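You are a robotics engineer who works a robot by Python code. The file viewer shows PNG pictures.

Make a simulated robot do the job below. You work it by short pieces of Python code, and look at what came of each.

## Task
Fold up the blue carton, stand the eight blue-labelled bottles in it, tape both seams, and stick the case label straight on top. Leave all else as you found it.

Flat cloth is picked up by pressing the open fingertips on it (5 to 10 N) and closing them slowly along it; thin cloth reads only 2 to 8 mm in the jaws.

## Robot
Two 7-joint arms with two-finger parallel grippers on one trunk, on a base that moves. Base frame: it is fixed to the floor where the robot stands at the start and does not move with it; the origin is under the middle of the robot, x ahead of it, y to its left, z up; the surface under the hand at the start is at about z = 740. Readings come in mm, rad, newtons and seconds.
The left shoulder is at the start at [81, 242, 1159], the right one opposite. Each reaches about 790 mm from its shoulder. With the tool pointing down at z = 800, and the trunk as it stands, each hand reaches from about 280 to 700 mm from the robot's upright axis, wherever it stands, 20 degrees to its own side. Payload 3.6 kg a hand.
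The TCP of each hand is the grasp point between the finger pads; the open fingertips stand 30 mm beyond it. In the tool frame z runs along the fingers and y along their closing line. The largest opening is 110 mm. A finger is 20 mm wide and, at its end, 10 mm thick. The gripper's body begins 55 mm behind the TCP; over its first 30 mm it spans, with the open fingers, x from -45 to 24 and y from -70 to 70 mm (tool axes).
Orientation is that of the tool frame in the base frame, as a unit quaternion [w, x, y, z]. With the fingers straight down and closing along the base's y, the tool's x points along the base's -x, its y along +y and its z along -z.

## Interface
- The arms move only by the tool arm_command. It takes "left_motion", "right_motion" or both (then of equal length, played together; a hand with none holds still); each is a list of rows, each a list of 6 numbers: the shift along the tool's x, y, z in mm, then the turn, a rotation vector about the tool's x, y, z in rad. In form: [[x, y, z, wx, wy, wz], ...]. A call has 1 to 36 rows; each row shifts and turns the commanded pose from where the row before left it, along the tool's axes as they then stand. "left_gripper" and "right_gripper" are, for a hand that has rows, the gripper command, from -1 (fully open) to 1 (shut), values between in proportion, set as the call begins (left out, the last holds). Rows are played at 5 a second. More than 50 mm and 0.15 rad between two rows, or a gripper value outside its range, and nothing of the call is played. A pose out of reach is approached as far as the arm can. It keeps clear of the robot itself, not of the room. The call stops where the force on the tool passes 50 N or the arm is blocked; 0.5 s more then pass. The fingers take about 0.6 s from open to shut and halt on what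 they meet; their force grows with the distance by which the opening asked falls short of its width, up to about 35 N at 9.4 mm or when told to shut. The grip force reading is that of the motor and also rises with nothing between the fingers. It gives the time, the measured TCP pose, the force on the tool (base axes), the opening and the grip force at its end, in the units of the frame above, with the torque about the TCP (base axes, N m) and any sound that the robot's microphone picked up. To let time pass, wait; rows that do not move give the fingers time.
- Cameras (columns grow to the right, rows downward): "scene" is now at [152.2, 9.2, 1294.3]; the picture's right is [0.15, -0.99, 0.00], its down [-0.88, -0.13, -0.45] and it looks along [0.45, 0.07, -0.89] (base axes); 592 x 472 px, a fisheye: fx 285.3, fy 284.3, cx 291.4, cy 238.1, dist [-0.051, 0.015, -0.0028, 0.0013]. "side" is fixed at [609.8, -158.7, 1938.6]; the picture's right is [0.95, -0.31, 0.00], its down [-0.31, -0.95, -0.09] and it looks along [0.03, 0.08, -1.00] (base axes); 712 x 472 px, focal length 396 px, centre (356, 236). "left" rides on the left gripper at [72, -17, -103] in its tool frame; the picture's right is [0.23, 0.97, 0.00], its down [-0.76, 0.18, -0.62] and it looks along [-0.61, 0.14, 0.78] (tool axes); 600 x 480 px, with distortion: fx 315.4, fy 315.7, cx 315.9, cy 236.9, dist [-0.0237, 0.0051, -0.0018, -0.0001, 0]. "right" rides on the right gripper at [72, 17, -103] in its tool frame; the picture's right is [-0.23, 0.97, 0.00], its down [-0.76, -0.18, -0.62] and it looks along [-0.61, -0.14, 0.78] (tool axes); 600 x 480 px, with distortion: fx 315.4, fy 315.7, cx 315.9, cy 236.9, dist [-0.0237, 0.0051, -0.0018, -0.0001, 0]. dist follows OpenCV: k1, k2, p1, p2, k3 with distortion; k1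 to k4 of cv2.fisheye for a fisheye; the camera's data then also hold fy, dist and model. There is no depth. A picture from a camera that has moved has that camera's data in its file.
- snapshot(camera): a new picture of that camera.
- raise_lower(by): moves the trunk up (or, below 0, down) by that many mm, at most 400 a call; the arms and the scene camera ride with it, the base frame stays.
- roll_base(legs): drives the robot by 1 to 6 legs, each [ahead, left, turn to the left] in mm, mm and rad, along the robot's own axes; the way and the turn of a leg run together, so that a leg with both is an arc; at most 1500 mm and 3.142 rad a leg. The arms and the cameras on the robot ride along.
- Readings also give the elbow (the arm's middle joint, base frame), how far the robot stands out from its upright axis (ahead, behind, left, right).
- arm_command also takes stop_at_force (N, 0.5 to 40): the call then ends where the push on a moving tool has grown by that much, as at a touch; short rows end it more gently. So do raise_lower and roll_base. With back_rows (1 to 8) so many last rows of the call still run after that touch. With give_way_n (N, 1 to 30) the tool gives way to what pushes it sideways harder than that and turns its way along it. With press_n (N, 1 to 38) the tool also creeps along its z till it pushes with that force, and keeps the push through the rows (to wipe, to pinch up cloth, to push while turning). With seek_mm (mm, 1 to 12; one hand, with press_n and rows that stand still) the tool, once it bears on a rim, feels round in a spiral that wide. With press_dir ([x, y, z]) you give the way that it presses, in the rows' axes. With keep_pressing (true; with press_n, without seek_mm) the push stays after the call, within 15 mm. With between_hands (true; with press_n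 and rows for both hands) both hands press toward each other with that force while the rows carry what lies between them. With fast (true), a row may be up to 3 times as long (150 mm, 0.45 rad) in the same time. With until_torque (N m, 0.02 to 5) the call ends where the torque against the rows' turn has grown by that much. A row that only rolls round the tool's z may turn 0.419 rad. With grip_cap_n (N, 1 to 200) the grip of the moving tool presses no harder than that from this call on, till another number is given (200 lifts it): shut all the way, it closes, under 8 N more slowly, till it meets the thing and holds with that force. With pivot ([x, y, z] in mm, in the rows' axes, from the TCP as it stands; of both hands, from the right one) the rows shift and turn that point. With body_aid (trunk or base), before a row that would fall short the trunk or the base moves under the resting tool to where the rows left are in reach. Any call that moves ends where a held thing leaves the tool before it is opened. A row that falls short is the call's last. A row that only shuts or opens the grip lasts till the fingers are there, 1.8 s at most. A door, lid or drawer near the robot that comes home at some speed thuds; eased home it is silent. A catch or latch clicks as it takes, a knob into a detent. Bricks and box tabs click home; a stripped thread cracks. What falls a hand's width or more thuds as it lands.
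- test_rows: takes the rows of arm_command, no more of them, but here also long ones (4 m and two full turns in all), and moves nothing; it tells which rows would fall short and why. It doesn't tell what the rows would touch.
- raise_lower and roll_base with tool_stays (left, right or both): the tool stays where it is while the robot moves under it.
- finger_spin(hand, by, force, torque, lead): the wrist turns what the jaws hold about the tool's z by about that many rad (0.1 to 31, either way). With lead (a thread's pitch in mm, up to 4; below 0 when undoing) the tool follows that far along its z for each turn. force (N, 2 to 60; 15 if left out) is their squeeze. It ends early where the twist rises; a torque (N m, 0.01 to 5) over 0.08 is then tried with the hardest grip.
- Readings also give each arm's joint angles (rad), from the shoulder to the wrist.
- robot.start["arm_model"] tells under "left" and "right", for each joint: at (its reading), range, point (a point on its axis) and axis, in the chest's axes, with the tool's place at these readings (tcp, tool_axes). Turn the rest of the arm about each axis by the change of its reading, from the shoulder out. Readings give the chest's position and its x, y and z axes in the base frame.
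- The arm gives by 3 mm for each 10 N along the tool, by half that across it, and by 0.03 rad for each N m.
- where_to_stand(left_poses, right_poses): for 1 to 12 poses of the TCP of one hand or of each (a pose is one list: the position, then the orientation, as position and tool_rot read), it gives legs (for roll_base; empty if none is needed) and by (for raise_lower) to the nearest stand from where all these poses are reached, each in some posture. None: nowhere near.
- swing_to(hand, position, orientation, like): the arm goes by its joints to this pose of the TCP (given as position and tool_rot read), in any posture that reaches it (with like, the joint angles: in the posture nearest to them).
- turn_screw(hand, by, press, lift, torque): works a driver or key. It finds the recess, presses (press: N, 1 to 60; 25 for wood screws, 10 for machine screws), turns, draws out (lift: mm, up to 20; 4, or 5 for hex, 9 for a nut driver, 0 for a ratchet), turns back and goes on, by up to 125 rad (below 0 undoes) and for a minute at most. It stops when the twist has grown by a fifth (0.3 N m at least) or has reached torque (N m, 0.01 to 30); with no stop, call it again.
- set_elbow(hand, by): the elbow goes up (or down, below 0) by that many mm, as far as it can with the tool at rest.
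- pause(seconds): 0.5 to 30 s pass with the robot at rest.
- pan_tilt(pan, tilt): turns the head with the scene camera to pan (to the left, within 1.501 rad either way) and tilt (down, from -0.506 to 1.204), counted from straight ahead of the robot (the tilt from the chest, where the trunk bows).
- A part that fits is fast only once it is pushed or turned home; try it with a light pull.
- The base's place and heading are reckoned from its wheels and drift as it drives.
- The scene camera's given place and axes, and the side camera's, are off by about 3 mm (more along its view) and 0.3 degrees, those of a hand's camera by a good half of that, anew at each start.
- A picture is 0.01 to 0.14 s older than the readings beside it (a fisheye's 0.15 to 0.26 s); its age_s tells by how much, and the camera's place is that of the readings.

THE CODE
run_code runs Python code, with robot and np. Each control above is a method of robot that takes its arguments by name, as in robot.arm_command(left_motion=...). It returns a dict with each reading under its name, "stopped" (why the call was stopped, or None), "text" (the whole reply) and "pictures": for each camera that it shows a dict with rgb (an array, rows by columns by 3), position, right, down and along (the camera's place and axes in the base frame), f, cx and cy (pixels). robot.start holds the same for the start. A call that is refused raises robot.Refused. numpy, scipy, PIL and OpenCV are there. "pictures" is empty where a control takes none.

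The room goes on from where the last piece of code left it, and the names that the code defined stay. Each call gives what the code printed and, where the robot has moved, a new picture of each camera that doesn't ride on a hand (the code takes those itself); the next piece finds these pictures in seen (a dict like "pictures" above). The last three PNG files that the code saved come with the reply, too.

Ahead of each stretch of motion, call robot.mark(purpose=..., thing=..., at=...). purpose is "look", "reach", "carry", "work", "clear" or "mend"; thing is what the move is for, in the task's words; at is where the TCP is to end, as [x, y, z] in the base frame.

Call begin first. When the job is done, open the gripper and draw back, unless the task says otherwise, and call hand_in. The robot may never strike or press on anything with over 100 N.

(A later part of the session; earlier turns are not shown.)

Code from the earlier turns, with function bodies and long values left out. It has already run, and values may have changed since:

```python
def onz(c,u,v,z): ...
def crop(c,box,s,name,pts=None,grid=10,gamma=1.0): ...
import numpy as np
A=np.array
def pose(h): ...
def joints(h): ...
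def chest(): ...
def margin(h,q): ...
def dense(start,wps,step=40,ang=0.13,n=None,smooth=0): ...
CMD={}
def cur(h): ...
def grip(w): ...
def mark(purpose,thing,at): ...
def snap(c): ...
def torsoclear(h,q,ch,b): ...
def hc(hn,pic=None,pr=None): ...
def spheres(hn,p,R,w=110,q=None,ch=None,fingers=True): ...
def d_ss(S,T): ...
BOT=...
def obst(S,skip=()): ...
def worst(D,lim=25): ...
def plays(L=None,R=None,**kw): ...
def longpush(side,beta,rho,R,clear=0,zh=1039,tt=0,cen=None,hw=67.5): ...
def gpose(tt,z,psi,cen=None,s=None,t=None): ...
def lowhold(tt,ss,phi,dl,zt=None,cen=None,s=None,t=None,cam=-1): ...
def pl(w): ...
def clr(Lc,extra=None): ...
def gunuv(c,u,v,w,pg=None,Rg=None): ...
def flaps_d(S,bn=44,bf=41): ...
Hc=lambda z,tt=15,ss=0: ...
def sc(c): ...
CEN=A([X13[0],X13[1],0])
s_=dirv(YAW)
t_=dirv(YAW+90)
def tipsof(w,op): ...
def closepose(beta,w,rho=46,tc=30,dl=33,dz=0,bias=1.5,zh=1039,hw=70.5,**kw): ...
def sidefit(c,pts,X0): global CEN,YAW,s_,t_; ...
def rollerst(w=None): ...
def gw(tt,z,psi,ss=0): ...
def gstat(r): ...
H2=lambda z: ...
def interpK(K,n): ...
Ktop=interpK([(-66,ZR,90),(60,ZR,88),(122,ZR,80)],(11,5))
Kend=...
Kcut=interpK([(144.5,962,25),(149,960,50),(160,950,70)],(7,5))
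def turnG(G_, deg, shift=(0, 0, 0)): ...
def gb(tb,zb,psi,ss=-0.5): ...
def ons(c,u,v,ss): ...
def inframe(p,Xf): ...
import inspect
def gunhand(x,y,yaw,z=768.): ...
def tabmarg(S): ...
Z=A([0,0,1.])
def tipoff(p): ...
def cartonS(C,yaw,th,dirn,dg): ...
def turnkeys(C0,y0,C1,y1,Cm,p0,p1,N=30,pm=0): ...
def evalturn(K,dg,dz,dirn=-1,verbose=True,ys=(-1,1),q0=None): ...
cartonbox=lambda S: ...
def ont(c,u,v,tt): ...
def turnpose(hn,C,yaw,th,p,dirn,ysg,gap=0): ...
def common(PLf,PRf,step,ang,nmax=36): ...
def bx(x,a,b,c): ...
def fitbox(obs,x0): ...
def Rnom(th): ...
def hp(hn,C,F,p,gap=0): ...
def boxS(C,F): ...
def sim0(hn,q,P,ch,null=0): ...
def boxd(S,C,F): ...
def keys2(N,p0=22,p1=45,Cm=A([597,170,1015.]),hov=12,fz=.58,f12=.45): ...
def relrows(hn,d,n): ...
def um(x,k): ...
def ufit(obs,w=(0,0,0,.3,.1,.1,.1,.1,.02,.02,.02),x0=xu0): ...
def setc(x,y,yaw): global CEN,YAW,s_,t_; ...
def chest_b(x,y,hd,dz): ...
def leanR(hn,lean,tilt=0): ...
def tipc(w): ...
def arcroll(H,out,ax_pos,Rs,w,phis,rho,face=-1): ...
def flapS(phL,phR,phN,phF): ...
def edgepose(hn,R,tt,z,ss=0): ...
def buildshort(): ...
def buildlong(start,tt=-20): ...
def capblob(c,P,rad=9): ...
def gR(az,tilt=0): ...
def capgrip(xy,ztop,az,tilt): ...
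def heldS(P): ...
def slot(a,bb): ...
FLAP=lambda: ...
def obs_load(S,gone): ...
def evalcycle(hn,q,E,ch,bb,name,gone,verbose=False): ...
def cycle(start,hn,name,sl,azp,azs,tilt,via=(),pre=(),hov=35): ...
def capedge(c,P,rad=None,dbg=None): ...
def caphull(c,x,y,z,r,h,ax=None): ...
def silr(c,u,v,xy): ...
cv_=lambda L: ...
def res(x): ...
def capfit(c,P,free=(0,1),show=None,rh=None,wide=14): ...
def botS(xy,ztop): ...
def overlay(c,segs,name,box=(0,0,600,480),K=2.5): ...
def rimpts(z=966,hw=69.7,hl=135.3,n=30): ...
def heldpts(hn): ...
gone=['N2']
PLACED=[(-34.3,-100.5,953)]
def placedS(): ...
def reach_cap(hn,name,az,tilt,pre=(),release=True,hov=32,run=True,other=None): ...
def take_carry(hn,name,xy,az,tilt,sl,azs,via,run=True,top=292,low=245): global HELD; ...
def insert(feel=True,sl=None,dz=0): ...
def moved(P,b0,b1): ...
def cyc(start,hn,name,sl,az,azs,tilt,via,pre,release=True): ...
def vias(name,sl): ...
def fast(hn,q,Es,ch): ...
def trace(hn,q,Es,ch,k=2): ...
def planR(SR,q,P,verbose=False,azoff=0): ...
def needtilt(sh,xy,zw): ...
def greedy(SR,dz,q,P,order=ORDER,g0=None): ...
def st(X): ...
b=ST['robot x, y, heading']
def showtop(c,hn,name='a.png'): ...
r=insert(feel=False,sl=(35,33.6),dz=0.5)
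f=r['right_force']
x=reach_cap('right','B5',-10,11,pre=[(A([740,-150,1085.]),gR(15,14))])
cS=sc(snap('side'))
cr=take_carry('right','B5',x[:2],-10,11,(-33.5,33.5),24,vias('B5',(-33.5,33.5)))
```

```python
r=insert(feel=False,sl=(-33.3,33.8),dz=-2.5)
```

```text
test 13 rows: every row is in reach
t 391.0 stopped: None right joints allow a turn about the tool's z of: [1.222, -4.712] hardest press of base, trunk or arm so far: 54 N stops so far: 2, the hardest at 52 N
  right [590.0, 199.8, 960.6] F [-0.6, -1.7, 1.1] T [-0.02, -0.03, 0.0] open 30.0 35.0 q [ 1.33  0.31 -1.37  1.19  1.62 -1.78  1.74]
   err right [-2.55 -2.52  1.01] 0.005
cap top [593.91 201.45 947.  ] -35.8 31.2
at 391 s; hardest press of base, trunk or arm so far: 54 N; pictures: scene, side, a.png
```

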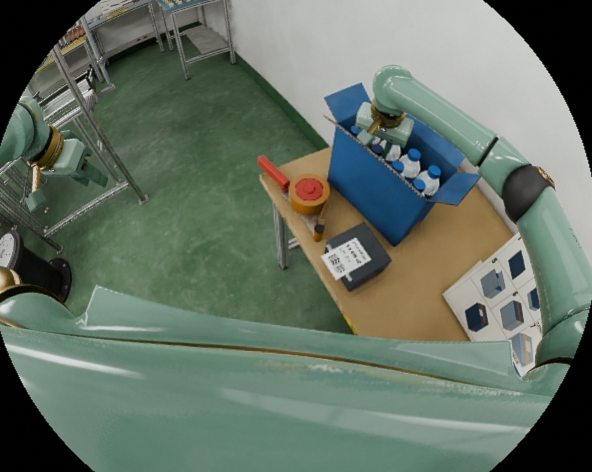

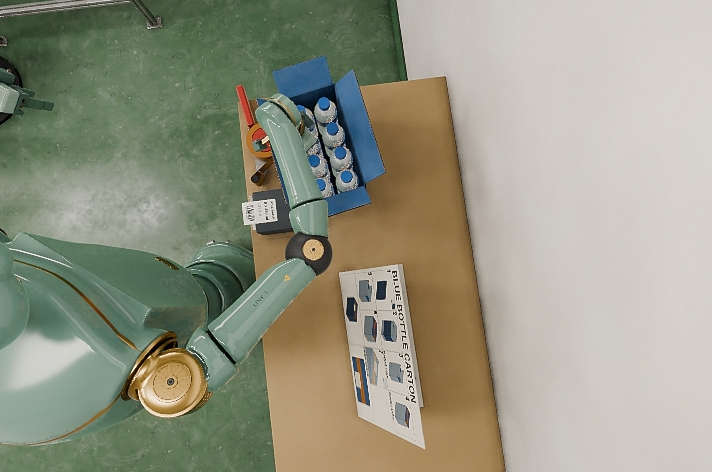

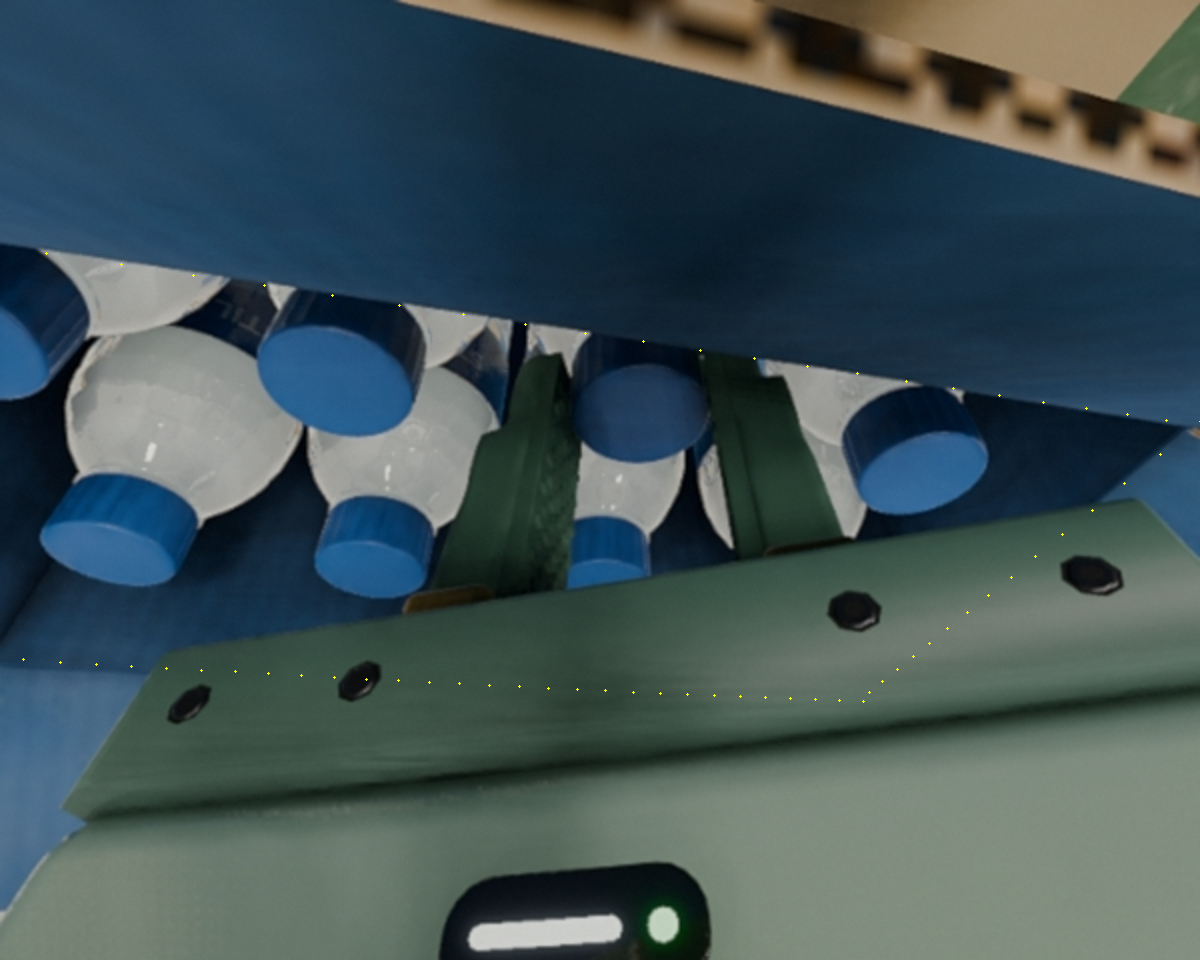

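```python
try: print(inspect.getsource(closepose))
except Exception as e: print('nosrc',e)
def rel(P): 
    F=np.stack([s_,t_,Z],1); return F.T@(P[0]-CEN),F.T@P[1]
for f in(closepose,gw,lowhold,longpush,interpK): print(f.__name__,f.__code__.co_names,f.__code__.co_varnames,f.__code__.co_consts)
for beta,w in((45,104),(70,95),(90,88)):
    try:
        P=closepose(beta,w); print(beta,w,*rel(P)); print(tipsof(P,w))
    except Exception as e: print(e)
print(rel(gw(-148,995,100)),rel(gw(0,1050,60)))
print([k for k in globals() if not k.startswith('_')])
```

```text
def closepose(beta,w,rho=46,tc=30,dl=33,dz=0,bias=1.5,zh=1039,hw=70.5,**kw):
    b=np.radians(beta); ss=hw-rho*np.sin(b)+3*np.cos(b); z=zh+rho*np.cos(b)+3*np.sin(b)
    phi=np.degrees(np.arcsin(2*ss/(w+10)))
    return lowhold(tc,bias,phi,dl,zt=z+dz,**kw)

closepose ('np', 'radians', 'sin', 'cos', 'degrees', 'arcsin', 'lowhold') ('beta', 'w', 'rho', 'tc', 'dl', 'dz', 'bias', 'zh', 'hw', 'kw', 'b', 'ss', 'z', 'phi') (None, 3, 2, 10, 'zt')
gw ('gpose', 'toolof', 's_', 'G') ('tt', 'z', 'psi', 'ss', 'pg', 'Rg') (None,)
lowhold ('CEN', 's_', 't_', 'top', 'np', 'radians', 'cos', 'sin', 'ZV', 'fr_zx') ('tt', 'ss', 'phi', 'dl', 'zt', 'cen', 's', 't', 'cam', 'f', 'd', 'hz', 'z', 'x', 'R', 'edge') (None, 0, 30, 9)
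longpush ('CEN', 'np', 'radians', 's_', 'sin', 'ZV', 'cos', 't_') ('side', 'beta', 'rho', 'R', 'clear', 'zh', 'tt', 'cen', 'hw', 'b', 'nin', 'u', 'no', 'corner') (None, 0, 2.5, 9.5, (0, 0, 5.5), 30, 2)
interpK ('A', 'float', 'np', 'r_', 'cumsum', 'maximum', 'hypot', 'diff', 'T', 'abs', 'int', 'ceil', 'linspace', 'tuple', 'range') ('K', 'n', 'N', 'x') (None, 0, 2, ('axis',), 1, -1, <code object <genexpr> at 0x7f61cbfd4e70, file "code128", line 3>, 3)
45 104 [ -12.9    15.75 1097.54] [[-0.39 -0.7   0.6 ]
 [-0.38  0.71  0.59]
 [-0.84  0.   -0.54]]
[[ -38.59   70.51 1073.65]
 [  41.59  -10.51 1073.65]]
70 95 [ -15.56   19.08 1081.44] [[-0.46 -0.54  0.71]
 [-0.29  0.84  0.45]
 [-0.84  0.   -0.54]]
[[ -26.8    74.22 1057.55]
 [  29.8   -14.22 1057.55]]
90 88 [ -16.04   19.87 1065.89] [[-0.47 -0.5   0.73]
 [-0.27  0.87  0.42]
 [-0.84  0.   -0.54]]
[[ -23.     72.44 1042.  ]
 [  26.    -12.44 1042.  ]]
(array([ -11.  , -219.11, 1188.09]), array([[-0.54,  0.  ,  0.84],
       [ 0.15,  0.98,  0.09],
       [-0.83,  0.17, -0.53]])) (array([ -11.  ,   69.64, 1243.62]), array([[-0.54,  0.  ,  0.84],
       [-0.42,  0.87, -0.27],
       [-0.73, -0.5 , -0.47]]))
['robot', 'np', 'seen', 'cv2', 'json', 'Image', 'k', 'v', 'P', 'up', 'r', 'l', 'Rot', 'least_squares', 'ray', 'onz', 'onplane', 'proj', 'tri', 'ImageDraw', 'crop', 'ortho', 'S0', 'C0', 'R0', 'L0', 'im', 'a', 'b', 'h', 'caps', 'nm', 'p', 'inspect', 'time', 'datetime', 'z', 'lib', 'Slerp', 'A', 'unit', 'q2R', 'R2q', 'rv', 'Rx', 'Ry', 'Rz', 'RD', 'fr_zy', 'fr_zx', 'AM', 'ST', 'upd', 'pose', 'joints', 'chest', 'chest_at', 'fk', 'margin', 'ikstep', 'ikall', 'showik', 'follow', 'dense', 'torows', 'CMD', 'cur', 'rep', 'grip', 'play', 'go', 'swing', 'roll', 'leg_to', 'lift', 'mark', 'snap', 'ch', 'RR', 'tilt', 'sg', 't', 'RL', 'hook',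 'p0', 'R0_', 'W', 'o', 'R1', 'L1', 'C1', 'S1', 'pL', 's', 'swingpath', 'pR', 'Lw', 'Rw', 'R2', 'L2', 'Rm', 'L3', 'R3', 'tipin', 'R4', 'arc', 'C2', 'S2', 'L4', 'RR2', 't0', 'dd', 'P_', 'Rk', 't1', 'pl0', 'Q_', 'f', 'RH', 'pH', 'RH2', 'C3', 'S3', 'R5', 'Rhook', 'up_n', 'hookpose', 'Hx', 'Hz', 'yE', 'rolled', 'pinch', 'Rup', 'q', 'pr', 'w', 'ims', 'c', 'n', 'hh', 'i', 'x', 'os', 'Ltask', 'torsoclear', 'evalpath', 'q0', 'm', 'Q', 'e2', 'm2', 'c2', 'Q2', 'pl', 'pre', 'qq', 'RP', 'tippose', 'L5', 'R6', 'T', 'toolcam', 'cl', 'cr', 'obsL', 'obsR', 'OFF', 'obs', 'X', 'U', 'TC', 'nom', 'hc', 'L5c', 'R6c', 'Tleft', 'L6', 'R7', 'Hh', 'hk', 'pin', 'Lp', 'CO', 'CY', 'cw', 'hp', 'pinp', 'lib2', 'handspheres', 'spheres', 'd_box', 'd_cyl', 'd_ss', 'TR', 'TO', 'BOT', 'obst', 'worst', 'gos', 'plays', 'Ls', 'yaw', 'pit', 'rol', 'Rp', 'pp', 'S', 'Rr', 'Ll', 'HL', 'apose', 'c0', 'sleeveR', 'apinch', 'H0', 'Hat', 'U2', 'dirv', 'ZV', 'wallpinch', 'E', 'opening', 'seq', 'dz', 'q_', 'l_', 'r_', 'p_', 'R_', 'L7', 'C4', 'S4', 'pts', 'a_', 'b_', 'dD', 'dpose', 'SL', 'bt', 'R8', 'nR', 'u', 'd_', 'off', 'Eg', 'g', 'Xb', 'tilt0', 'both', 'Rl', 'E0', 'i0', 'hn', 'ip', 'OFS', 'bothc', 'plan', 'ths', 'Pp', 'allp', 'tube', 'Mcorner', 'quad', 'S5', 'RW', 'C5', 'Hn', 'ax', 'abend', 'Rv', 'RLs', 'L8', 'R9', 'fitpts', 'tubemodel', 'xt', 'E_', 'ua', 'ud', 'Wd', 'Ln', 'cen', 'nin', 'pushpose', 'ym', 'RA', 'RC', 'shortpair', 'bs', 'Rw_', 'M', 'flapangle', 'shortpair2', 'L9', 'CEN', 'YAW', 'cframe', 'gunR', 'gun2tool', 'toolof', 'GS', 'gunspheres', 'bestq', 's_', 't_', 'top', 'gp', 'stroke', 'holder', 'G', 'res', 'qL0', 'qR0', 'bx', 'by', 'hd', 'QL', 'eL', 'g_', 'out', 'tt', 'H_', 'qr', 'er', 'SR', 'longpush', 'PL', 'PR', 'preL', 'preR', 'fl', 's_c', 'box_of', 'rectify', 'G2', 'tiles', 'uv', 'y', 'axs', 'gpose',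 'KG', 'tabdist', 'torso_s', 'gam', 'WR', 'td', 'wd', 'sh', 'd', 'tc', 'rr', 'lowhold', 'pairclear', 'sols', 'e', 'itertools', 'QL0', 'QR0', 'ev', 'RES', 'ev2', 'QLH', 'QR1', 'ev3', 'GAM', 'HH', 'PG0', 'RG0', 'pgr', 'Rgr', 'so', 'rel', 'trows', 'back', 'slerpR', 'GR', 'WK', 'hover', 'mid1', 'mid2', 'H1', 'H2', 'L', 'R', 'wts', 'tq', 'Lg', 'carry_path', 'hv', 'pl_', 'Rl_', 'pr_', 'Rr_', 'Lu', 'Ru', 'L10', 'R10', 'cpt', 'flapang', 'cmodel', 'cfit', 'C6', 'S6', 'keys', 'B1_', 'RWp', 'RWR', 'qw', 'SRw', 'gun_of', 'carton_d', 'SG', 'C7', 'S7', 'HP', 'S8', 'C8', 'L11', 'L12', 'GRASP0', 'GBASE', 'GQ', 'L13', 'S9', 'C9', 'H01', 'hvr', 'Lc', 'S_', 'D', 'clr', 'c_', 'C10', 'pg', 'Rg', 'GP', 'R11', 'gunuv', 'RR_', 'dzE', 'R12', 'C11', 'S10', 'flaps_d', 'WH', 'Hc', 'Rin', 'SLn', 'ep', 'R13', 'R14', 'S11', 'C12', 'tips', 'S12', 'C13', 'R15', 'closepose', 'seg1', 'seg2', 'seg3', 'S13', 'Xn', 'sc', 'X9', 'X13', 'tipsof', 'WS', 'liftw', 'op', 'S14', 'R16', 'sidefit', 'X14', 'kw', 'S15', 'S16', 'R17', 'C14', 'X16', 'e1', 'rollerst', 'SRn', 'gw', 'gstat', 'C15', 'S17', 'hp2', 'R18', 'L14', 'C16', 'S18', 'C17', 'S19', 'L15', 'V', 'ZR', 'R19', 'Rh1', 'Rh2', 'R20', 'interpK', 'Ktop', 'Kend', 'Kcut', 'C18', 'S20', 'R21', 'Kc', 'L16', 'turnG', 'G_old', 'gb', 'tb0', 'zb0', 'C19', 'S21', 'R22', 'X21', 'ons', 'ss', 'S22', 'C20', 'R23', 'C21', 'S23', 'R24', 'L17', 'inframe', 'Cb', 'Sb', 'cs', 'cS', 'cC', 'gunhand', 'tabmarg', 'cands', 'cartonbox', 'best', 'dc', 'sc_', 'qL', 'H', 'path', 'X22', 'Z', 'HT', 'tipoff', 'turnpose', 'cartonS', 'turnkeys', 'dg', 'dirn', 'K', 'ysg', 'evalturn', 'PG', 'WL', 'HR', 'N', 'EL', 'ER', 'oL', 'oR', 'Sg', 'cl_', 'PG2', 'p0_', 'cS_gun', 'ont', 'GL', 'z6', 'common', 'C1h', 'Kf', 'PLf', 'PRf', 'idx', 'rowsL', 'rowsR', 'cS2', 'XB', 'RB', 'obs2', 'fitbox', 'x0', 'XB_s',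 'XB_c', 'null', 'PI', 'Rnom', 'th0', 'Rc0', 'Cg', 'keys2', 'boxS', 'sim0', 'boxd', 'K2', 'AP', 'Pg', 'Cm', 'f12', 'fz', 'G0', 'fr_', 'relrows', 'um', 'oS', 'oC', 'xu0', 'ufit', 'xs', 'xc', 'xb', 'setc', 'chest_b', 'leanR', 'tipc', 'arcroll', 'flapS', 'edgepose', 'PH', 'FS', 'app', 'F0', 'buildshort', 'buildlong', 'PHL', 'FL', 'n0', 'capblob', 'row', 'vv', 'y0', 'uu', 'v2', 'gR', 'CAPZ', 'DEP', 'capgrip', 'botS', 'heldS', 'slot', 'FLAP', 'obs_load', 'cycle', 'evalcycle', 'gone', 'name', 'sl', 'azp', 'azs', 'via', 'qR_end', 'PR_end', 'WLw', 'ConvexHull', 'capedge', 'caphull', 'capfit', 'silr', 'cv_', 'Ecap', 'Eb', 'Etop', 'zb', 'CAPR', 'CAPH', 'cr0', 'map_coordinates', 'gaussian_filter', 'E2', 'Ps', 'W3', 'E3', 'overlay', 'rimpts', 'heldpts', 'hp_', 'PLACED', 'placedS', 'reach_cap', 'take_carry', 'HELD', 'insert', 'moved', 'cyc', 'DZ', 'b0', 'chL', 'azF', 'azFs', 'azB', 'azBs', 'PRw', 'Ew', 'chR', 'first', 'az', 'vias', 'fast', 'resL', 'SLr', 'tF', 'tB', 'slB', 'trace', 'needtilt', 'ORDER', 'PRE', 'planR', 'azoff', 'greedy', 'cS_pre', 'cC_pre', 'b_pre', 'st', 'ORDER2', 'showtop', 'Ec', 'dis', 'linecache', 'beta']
at 391 s; hardest press of base, trunk or arm so far: 54 N; pictures: none, as the robot has not moved
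```

```python
print(Ktop,Kend,Kcut); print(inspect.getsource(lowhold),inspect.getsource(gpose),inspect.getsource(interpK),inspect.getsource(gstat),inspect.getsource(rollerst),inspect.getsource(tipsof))
HWL,ZHL,LL=71.,966.5,70.5; HTS,ZHS,LS=136.5,962.5,72.
def flapS(phL,phR,phN,phF):
    P=[]
    for sg,ph in((1,phL),(-1,phR)):
        if ph is None: continue
        for r_ in np.linspace(0,LS,8):
            for a in np.linspace(-66,66,14): P.append(CEN+s_*a+t_*sg*(HTS+r_*np.sin(np.radians(ph)))+Z*(ZHS+r_*np.cos(np.radians(ph))))
    for sg,ph in((-1,phN),(1,phF)):
        if ph is None: continue
        for r_ in np.linspace(0,LL,8):
            for a in np.linspace(-133,133,27): P.append(CEN+t_*a+s_*sg*(HWL+r_*np.sin(np.radians(ph)))+Z*(ZHL+r_*np.cos(np.radians(ph))))
    return np.c_[A(P),np.full(len(P),2.)]
def erect(ph,R,tt,w=42,d=14,clear=0):
    """far flap at ph (outward positive); a finger edge follows its tip from outside"""
    a=np.radians(ph); dd=s_*np.sin(a)+Z*np.cos(a); no=s_*np.cos(a)-Z*np.sin(a); H=CEN+s_*HWL+t_*tt+Z*ZHL
    C=tipc(w); k=int(np.argmin((C@R.T)@s_)); e=C[k]-A([0,0,d])
    p=H+dd*LL+no*2-R@e
    pen=2-((p+R@C[k]-H)@no)
    if pen>0: p=p+no*pen
    return p+s_*clear,R
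Re=gR(14,11); CMD.clear(); p_,R_=pose('right')
PHE=[45,36,26,15,4,-8,-20,-31,-40,-47]
arc=[erect(ph,Re,-55) for ph in PHE]; pre=erect(45,Re,-55,clear=13)
app=[(p_,R_)]*3+dense((p_,R_),[(np.r_[p_[:2],1018],R_),(np.r_[p_[:2],1070]+A([25,-12,0]),R_),(pre[0]+A([-6,0,42]),Re),pre],36,.12,None,18)
out=[arc[-1],erect(-28,Re,-55),erect(-5,Re,-55),erect(12,Re,-55,clear=4)]; out+=dense(out[-1],[(out[-1][0]+A([4,-12,42]),Re)],30)
E=app+arc+out; ch=chest(); o=sim0('right',joints('right'),E,ch)
print(len(E),max(x[1] for x in o),A([margin('right',x[0]) for x in o]).min(0),min(torsoclear('right',x[0],ch,b) for x in o))
print([round(d_ss(spheres('right',*e,42),flapS(49,49,45,45))) for e in app]); print([round(d_ss(spheres('right',*e,42),flapS(49,49,45,ph))) for e,ph in zip(arc,PHE)])
print(A([np.r_[st(e[0]+e[1][:,2]*30),(e[0]+e[1][:,2]*30)[2]] for e in arc]).round())
```

```text
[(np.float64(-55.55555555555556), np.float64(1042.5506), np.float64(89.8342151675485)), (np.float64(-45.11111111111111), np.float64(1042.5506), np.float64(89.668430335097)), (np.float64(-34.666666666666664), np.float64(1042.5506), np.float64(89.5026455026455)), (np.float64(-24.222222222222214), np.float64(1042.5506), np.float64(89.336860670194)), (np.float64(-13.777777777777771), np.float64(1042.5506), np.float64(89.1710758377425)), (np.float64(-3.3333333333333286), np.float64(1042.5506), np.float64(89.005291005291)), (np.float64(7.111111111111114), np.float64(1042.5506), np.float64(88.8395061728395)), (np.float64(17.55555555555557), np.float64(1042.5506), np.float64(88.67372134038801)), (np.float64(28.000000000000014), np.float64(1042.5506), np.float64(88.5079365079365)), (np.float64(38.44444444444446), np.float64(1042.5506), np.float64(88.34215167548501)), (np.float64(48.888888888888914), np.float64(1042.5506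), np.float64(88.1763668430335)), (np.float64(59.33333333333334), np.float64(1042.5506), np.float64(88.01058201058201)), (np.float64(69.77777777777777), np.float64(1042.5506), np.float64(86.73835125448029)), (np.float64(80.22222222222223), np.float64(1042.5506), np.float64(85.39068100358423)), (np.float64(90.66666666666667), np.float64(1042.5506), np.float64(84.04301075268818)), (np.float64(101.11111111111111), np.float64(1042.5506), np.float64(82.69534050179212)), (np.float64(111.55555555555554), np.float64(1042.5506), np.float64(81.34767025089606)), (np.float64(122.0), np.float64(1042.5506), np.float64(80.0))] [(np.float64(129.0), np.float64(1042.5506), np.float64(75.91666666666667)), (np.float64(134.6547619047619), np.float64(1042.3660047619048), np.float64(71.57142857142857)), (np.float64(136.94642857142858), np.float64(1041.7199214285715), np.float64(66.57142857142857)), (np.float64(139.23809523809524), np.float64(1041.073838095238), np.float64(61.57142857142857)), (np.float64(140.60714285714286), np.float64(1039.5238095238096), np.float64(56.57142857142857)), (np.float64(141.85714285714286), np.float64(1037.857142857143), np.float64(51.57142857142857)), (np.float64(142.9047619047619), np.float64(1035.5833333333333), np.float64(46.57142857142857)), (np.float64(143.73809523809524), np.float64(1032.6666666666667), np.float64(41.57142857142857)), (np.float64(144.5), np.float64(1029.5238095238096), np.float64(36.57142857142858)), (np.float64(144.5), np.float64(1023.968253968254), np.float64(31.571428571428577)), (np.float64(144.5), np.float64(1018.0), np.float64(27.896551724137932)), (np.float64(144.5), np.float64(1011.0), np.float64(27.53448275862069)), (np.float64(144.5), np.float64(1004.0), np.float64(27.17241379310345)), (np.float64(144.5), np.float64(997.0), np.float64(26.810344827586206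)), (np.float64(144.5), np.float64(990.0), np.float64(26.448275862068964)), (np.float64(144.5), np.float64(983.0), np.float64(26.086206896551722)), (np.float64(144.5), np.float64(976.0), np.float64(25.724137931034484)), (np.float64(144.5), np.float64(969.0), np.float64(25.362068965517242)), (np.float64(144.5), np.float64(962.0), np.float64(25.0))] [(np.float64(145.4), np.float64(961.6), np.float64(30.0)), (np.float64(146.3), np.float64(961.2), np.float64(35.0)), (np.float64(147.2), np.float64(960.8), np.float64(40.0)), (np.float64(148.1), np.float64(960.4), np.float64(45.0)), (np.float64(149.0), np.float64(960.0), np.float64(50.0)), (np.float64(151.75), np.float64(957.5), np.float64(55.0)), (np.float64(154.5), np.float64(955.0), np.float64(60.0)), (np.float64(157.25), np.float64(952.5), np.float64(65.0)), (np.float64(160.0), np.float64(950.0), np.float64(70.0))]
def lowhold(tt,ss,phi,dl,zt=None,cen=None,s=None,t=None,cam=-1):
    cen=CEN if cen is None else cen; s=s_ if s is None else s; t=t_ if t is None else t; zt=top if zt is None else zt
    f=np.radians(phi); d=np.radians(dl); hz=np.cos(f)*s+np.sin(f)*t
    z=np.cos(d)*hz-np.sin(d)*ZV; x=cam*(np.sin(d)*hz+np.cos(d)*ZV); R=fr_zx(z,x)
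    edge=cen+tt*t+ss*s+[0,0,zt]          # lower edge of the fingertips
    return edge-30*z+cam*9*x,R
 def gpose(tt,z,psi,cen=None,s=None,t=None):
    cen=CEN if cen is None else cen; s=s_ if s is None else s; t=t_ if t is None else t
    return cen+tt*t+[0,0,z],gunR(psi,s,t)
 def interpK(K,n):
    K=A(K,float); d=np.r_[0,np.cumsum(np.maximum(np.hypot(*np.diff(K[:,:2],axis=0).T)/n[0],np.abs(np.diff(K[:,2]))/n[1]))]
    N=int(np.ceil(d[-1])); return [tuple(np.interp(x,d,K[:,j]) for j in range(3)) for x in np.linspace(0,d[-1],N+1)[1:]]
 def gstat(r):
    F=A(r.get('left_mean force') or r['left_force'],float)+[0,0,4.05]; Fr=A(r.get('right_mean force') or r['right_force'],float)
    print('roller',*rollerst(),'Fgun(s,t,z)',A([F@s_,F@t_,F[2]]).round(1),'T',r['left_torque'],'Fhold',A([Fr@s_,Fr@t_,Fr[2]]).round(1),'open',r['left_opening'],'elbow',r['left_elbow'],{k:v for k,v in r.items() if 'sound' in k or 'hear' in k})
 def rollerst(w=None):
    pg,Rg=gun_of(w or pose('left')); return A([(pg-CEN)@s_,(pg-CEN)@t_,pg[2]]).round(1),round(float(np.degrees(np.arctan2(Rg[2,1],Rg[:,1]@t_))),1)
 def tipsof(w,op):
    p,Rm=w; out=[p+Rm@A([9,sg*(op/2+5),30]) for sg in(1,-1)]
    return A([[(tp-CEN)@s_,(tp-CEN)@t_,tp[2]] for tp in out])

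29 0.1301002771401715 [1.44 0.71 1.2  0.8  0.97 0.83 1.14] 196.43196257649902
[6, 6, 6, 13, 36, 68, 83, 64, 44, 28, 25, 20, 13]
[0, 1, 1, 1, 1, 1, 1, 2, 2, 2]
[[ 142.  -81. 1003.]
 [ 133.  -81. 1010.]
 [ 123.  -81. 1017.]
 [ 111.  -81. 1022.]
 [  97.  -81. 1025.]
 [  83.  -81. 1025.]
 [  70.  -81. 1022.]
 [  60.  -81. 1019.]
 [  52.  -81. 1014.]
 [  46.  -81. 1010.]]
at 391 s; hardest press of base, trunk or arm so far: 54 N; pictures: none, as the robot has not moved
```

```python
PLACED[-1]=(-35,32,949)
mark('work','blue carton',E[-1][0])
r=plays(R=E,rg=grip(42))
cr=hc('right'); overlay(cr,[(rimpts(),(255,255,0))],'a.png',K=2.5); crE=cr
cC=snap('scene'); crop(cC,(310,70,500,250),6,'b.png',grid=10)
```

```text
test 29 rows: every row is in reach
t 398.6 stopped: None right joints allow a turn about the tool's z of: [1.396, -4.712] hardest press of base, trunk or arm so far: 54 N stops so far: 2, the hardest at 52 N
  right [737.8, 72.9, 1093.4] F [0.0, 0.7, -0.4] T [-0.02, -0.01, -0.02] open 42.2 0.0 q [ 1.52  0.64 -1.23  1.17  1.89 -2.04  1.63]
   err right [ 0.2  -0.55 -1.16] 0.007
at 399 s; hardest press of base, trunk or arm so far: 54 N; pictures: scene, side, a.png, b.png
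```

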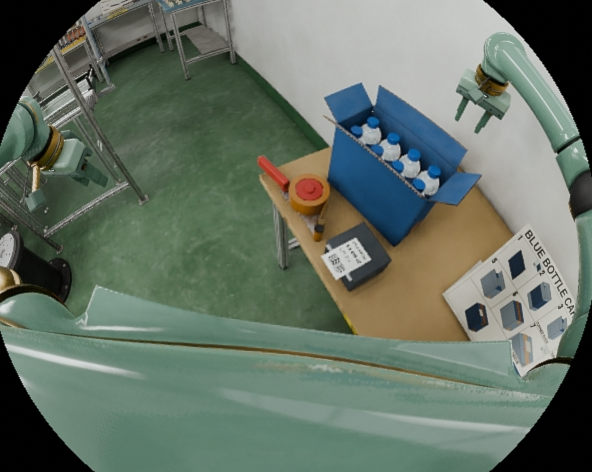

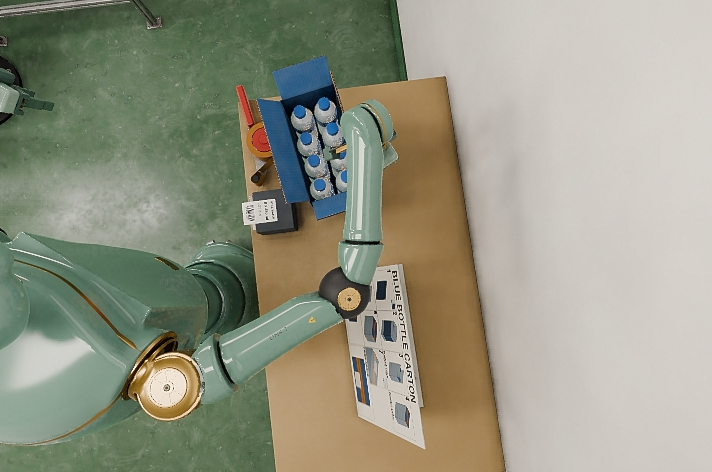

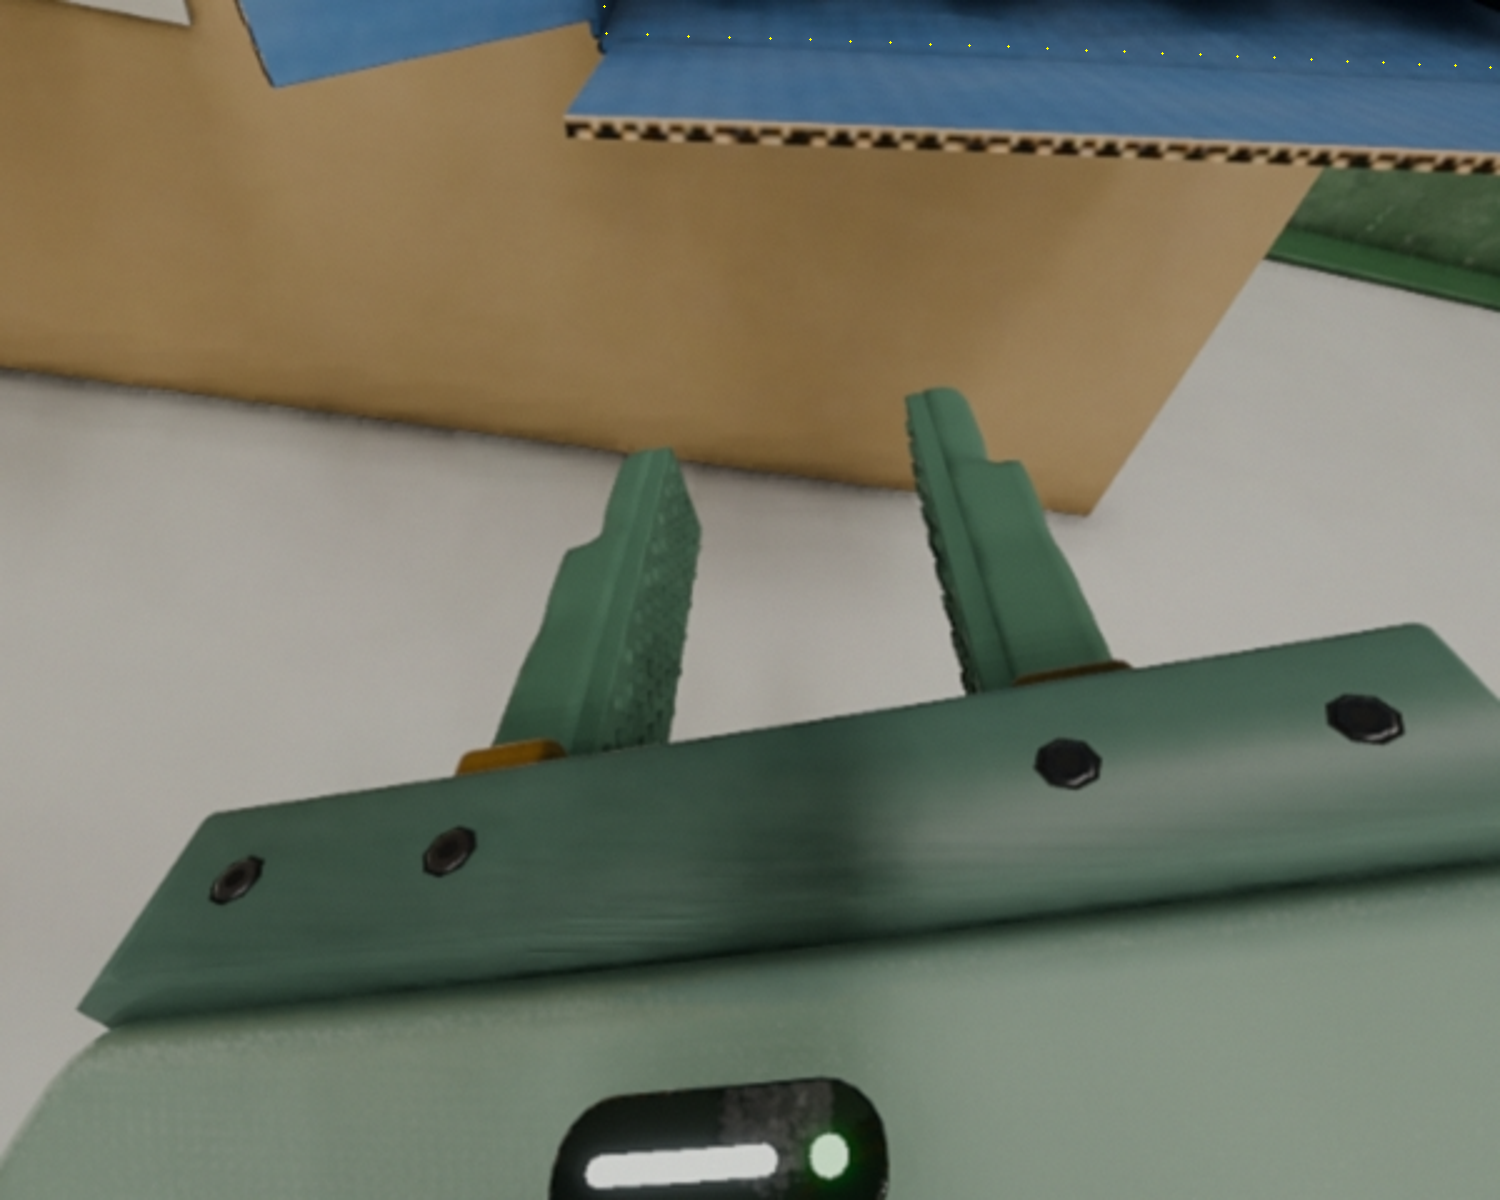

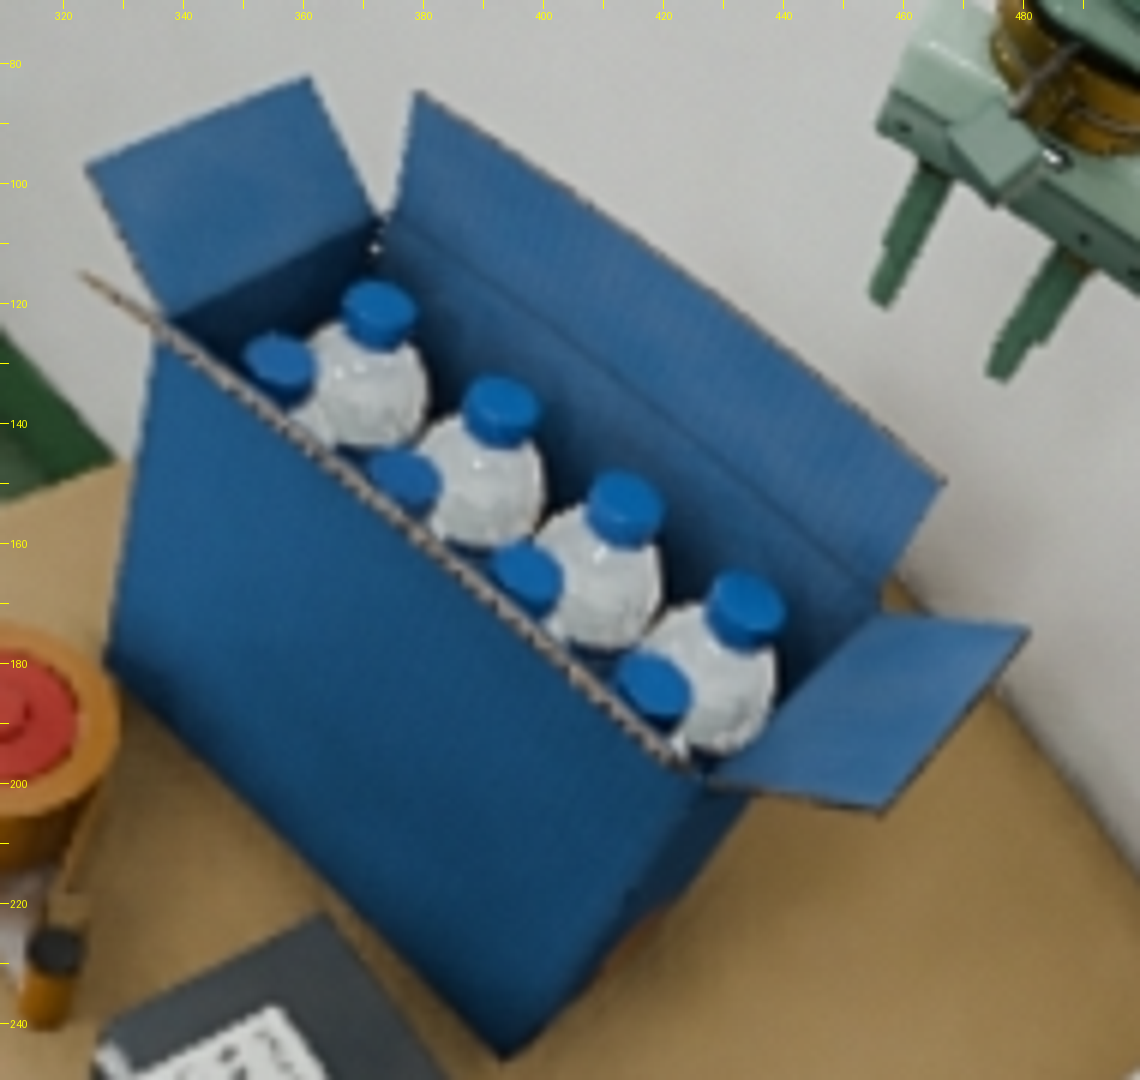

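```python
for uv in((567,126),(1490,164)):
    print('tip',st(onz(cr,(uv[0]+.5)/2.5-.5,(uv[1]+.5)/2.5-.5,1036.5)))
for uv in((607,41),(1490,82)): print('crease',st(onz(cr,(uv[0]+.5)/2.5-.5,(uv[1]+.5)/2.5-.5,966.5)))
for uv in((567,116),(567,138)): print('thick',st(onz(cr,(uv[0]+.5)/2.5-.5,(uv[1]+.5)/2.5-.5,1036.5)))
def Wrot(lam,al):   # left hand, jaws along s
    return leanR('left',lam,al)
def corner_pose(R,c_tool,P): return P-R@A(c_tool,float),R
WW=70
def shortpt(sg,ph,rho,ss):
    a=np.radians(ph); d=t_*sg*np.sin(a)+Z*np.cos(a); no=t_*sg*np.cos(a)-Z*np.sin(a)
    return CEN+t_*sg*HTS+s_*ss+Z*ZHS+d*rho+no*2,no
def short_arc(hn,PHs,Rs,w,rho,ss,ysg):
    """one fingertip (on the ysg side of the tool, 0 for shut jaws) rolls on the outer face of a short flap"""
    sg=1 if hn=='left' else -1
    ys=[-9.5,9.5] if ysg==0 else [ysg*w/2,ysg*(w/2+9.5)]
    C=A([[x,y,30] for x in(-9.5,9.5) for y in ys]); P=[]; p=None
    for ph,R in zip(PHs,Rs):
        a=np.radians(ph); d=t_*sg*np.sin(a)+Z*np.cos(a); n=-(t_*sg*np.cos(a)-Z*np.sin(a)); H=CEN+t_*sg*HTS+Z*ZHS
        F=np.stack([d,n,s_],1); W=C@R.T; k=int(np.argmax(W@n))
        loc=A([rho,-2,0]) if p is None else Fp.T@(pp+Wp[k]-H)
        loc[1]=-2; p=H+F@loc-W[k]; p=p+s_*(ss-(p+W.mean(0)-H)@s_)
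        P.append((p,R)); Fp,pp,Wp=F,p,W
    return P
PHS=[62,49,36,22,8,-6,-20,-34,-48,-61,-73,-84,-92,-96]
lamL=np.interp(PHS,[-96,-60,0,49],[20,24,38,48]); alL=np.interp(PHS,[-96,-60,0,49],[37,33,20,14])
RsL=[Wrot(l,a) for l,a in zip(lamL,alL)]; RsR=[leanR('right',l,8) for l in np.interp(PHS,[-96,0,49],[42,46,48])]
arcL=short_arc('left',PHS,RsL,WW,54,48,-1); arcR=short_arc('right',PHS,RsR,0,54,-36,0)
def corners(P,w): 
    X=tipc(w)@P[1].T+P[0]; return np.c_[(X-CEN)@s_,(X-CEN)@t_,X[:,2]].round()
for e,e2,ph in zip(arcL,arcR,PHS):
    print(ph,'L far flap',round(d_ss(spheres('left',*e,WW),flapS(None,None,None,9))),'near',round(d_ss(spheres('left',*e,WW),flapS(None,None,45,None))),'body-short',round(d_ss(spheres('left',*e,WW,fingers=False),flapS(min(ph,49),None,None,None))),'R long',round(d_ss(spheres('right',*e2,0),flapS(None,None,45,9))),worst(obst(spheres('right',*e2,0),tuple(BOT)+('gun',)),60))
print(corners(arcL[-1],WW),corners(arcR[-1],0))
```

```text
tip [  65.7 -133.2]
tip [67.3 29.8]
crease [  71.1 -135.1]
crease [72.7 81.1]
thick [  64.2 -132.9]
thick [  67.5 -133.5]
62 L far flap 58 near 125 body-short 59 R long 60 {}
49 L far flap 53 near 124 body-short 60 R long 59 {}
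36 L far flap 46 near 123 body-short 60 R long 56 {}
22 L far flap 38 near 121 body-short 60 R long 53 {}
8 L far flap 31 near 118 body-short 62 R long 49 {}
-6 L far flap 26 near 115 body-short 64 R long 45 {}
-20 L far flap 23 near 111 body-short 66 R long 41 {}
-34 L far flap 23 near 108 body-short 68 R long 38 {}
-48 L far flap 22 near 103 body-short 69 R long 33 {}
-61 L far flap 16 near 95 body-short 69 R long 29 {}
-73 L far flap 12 near 87 body-short 66 R long 26 {}
-84 L far flap 7 near 80 body-short 61 R long 24 {}
-92 L far flap 4 near 76 body-short 56 R long 21 {}
-96 L far flap 2 near 73 body-short 53 R long 19 {}
[[  42.   86.  966.]
 [ 113.   86. 1020.]
 [  46.  104.  961.]
 [ 117.  104. 1015.]] [[ -27.  -89.  976.]
 [ -46.  -89.  974.]
 [ -26. -104.  964.]
 [ -45. -104.  961.]]
at 399 s; hardest press of base, trunk or arm so far: 54 N; pictures: none, as the robot has not moved
```

```python
setc(630.5,169.8,-0.8)
PHN=[-22,-6,9,23,36,47,55,60]
arc=arcroll(CEN+s_*HWL+t_*(-75)+Z*ZHL,s_,0,Re,42,PHN,57)
app=dense(cur('right'),[(arc[0][0]+A([6,0,42]),Re),arc[0]],28,.12,None,14)
out=[arc[-1],arc[-3],arc[3],arc[1]]; out+=dense(out[-1],[(out[-1][0]+A([-4,-12,52]),Re)],30)
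E=app+arc[1:]+out
print([round(d_ss(spheres('right',*e,42),flapS(49,49,45,-6))) for e in app],len(E))
mark('mend','blue carton',E[-1][0])
r=plays(R=E)
cr=hc('right'); overlay(cr,[(rimpts(),(255,255,0))],'a.png',K=2.5); crF=cr
cC=snap('scene'); crop(cC,(310,70,500,250),6,'b.png',grid=10)
```

```text
[26, 22, 21, 14, 16] 18
test 18 rows: every row is in reach
t 402.6 stopped: None right joints allow a turn about the tool's z of: [1.222, -5.236] hardest press of base, trunk or arm so far: 54 N stops so far: 2, the hardest at 52 N
  right [667.8, 80.5, 1101.8] F [-0.2, 0.2, 0.0] T [-0.01, 0.0, 0.0] open 42.2 0.1 q [ 1.55  0.7  -1.3   1.48  2.01 -2.1   1.94]
   err right [ 1.16 -0.27 -0.87] 0.009
at 403 s; hardest press of base, trunk or arm so far: 54 N; pictures: scene, side, a.png, b.png
```

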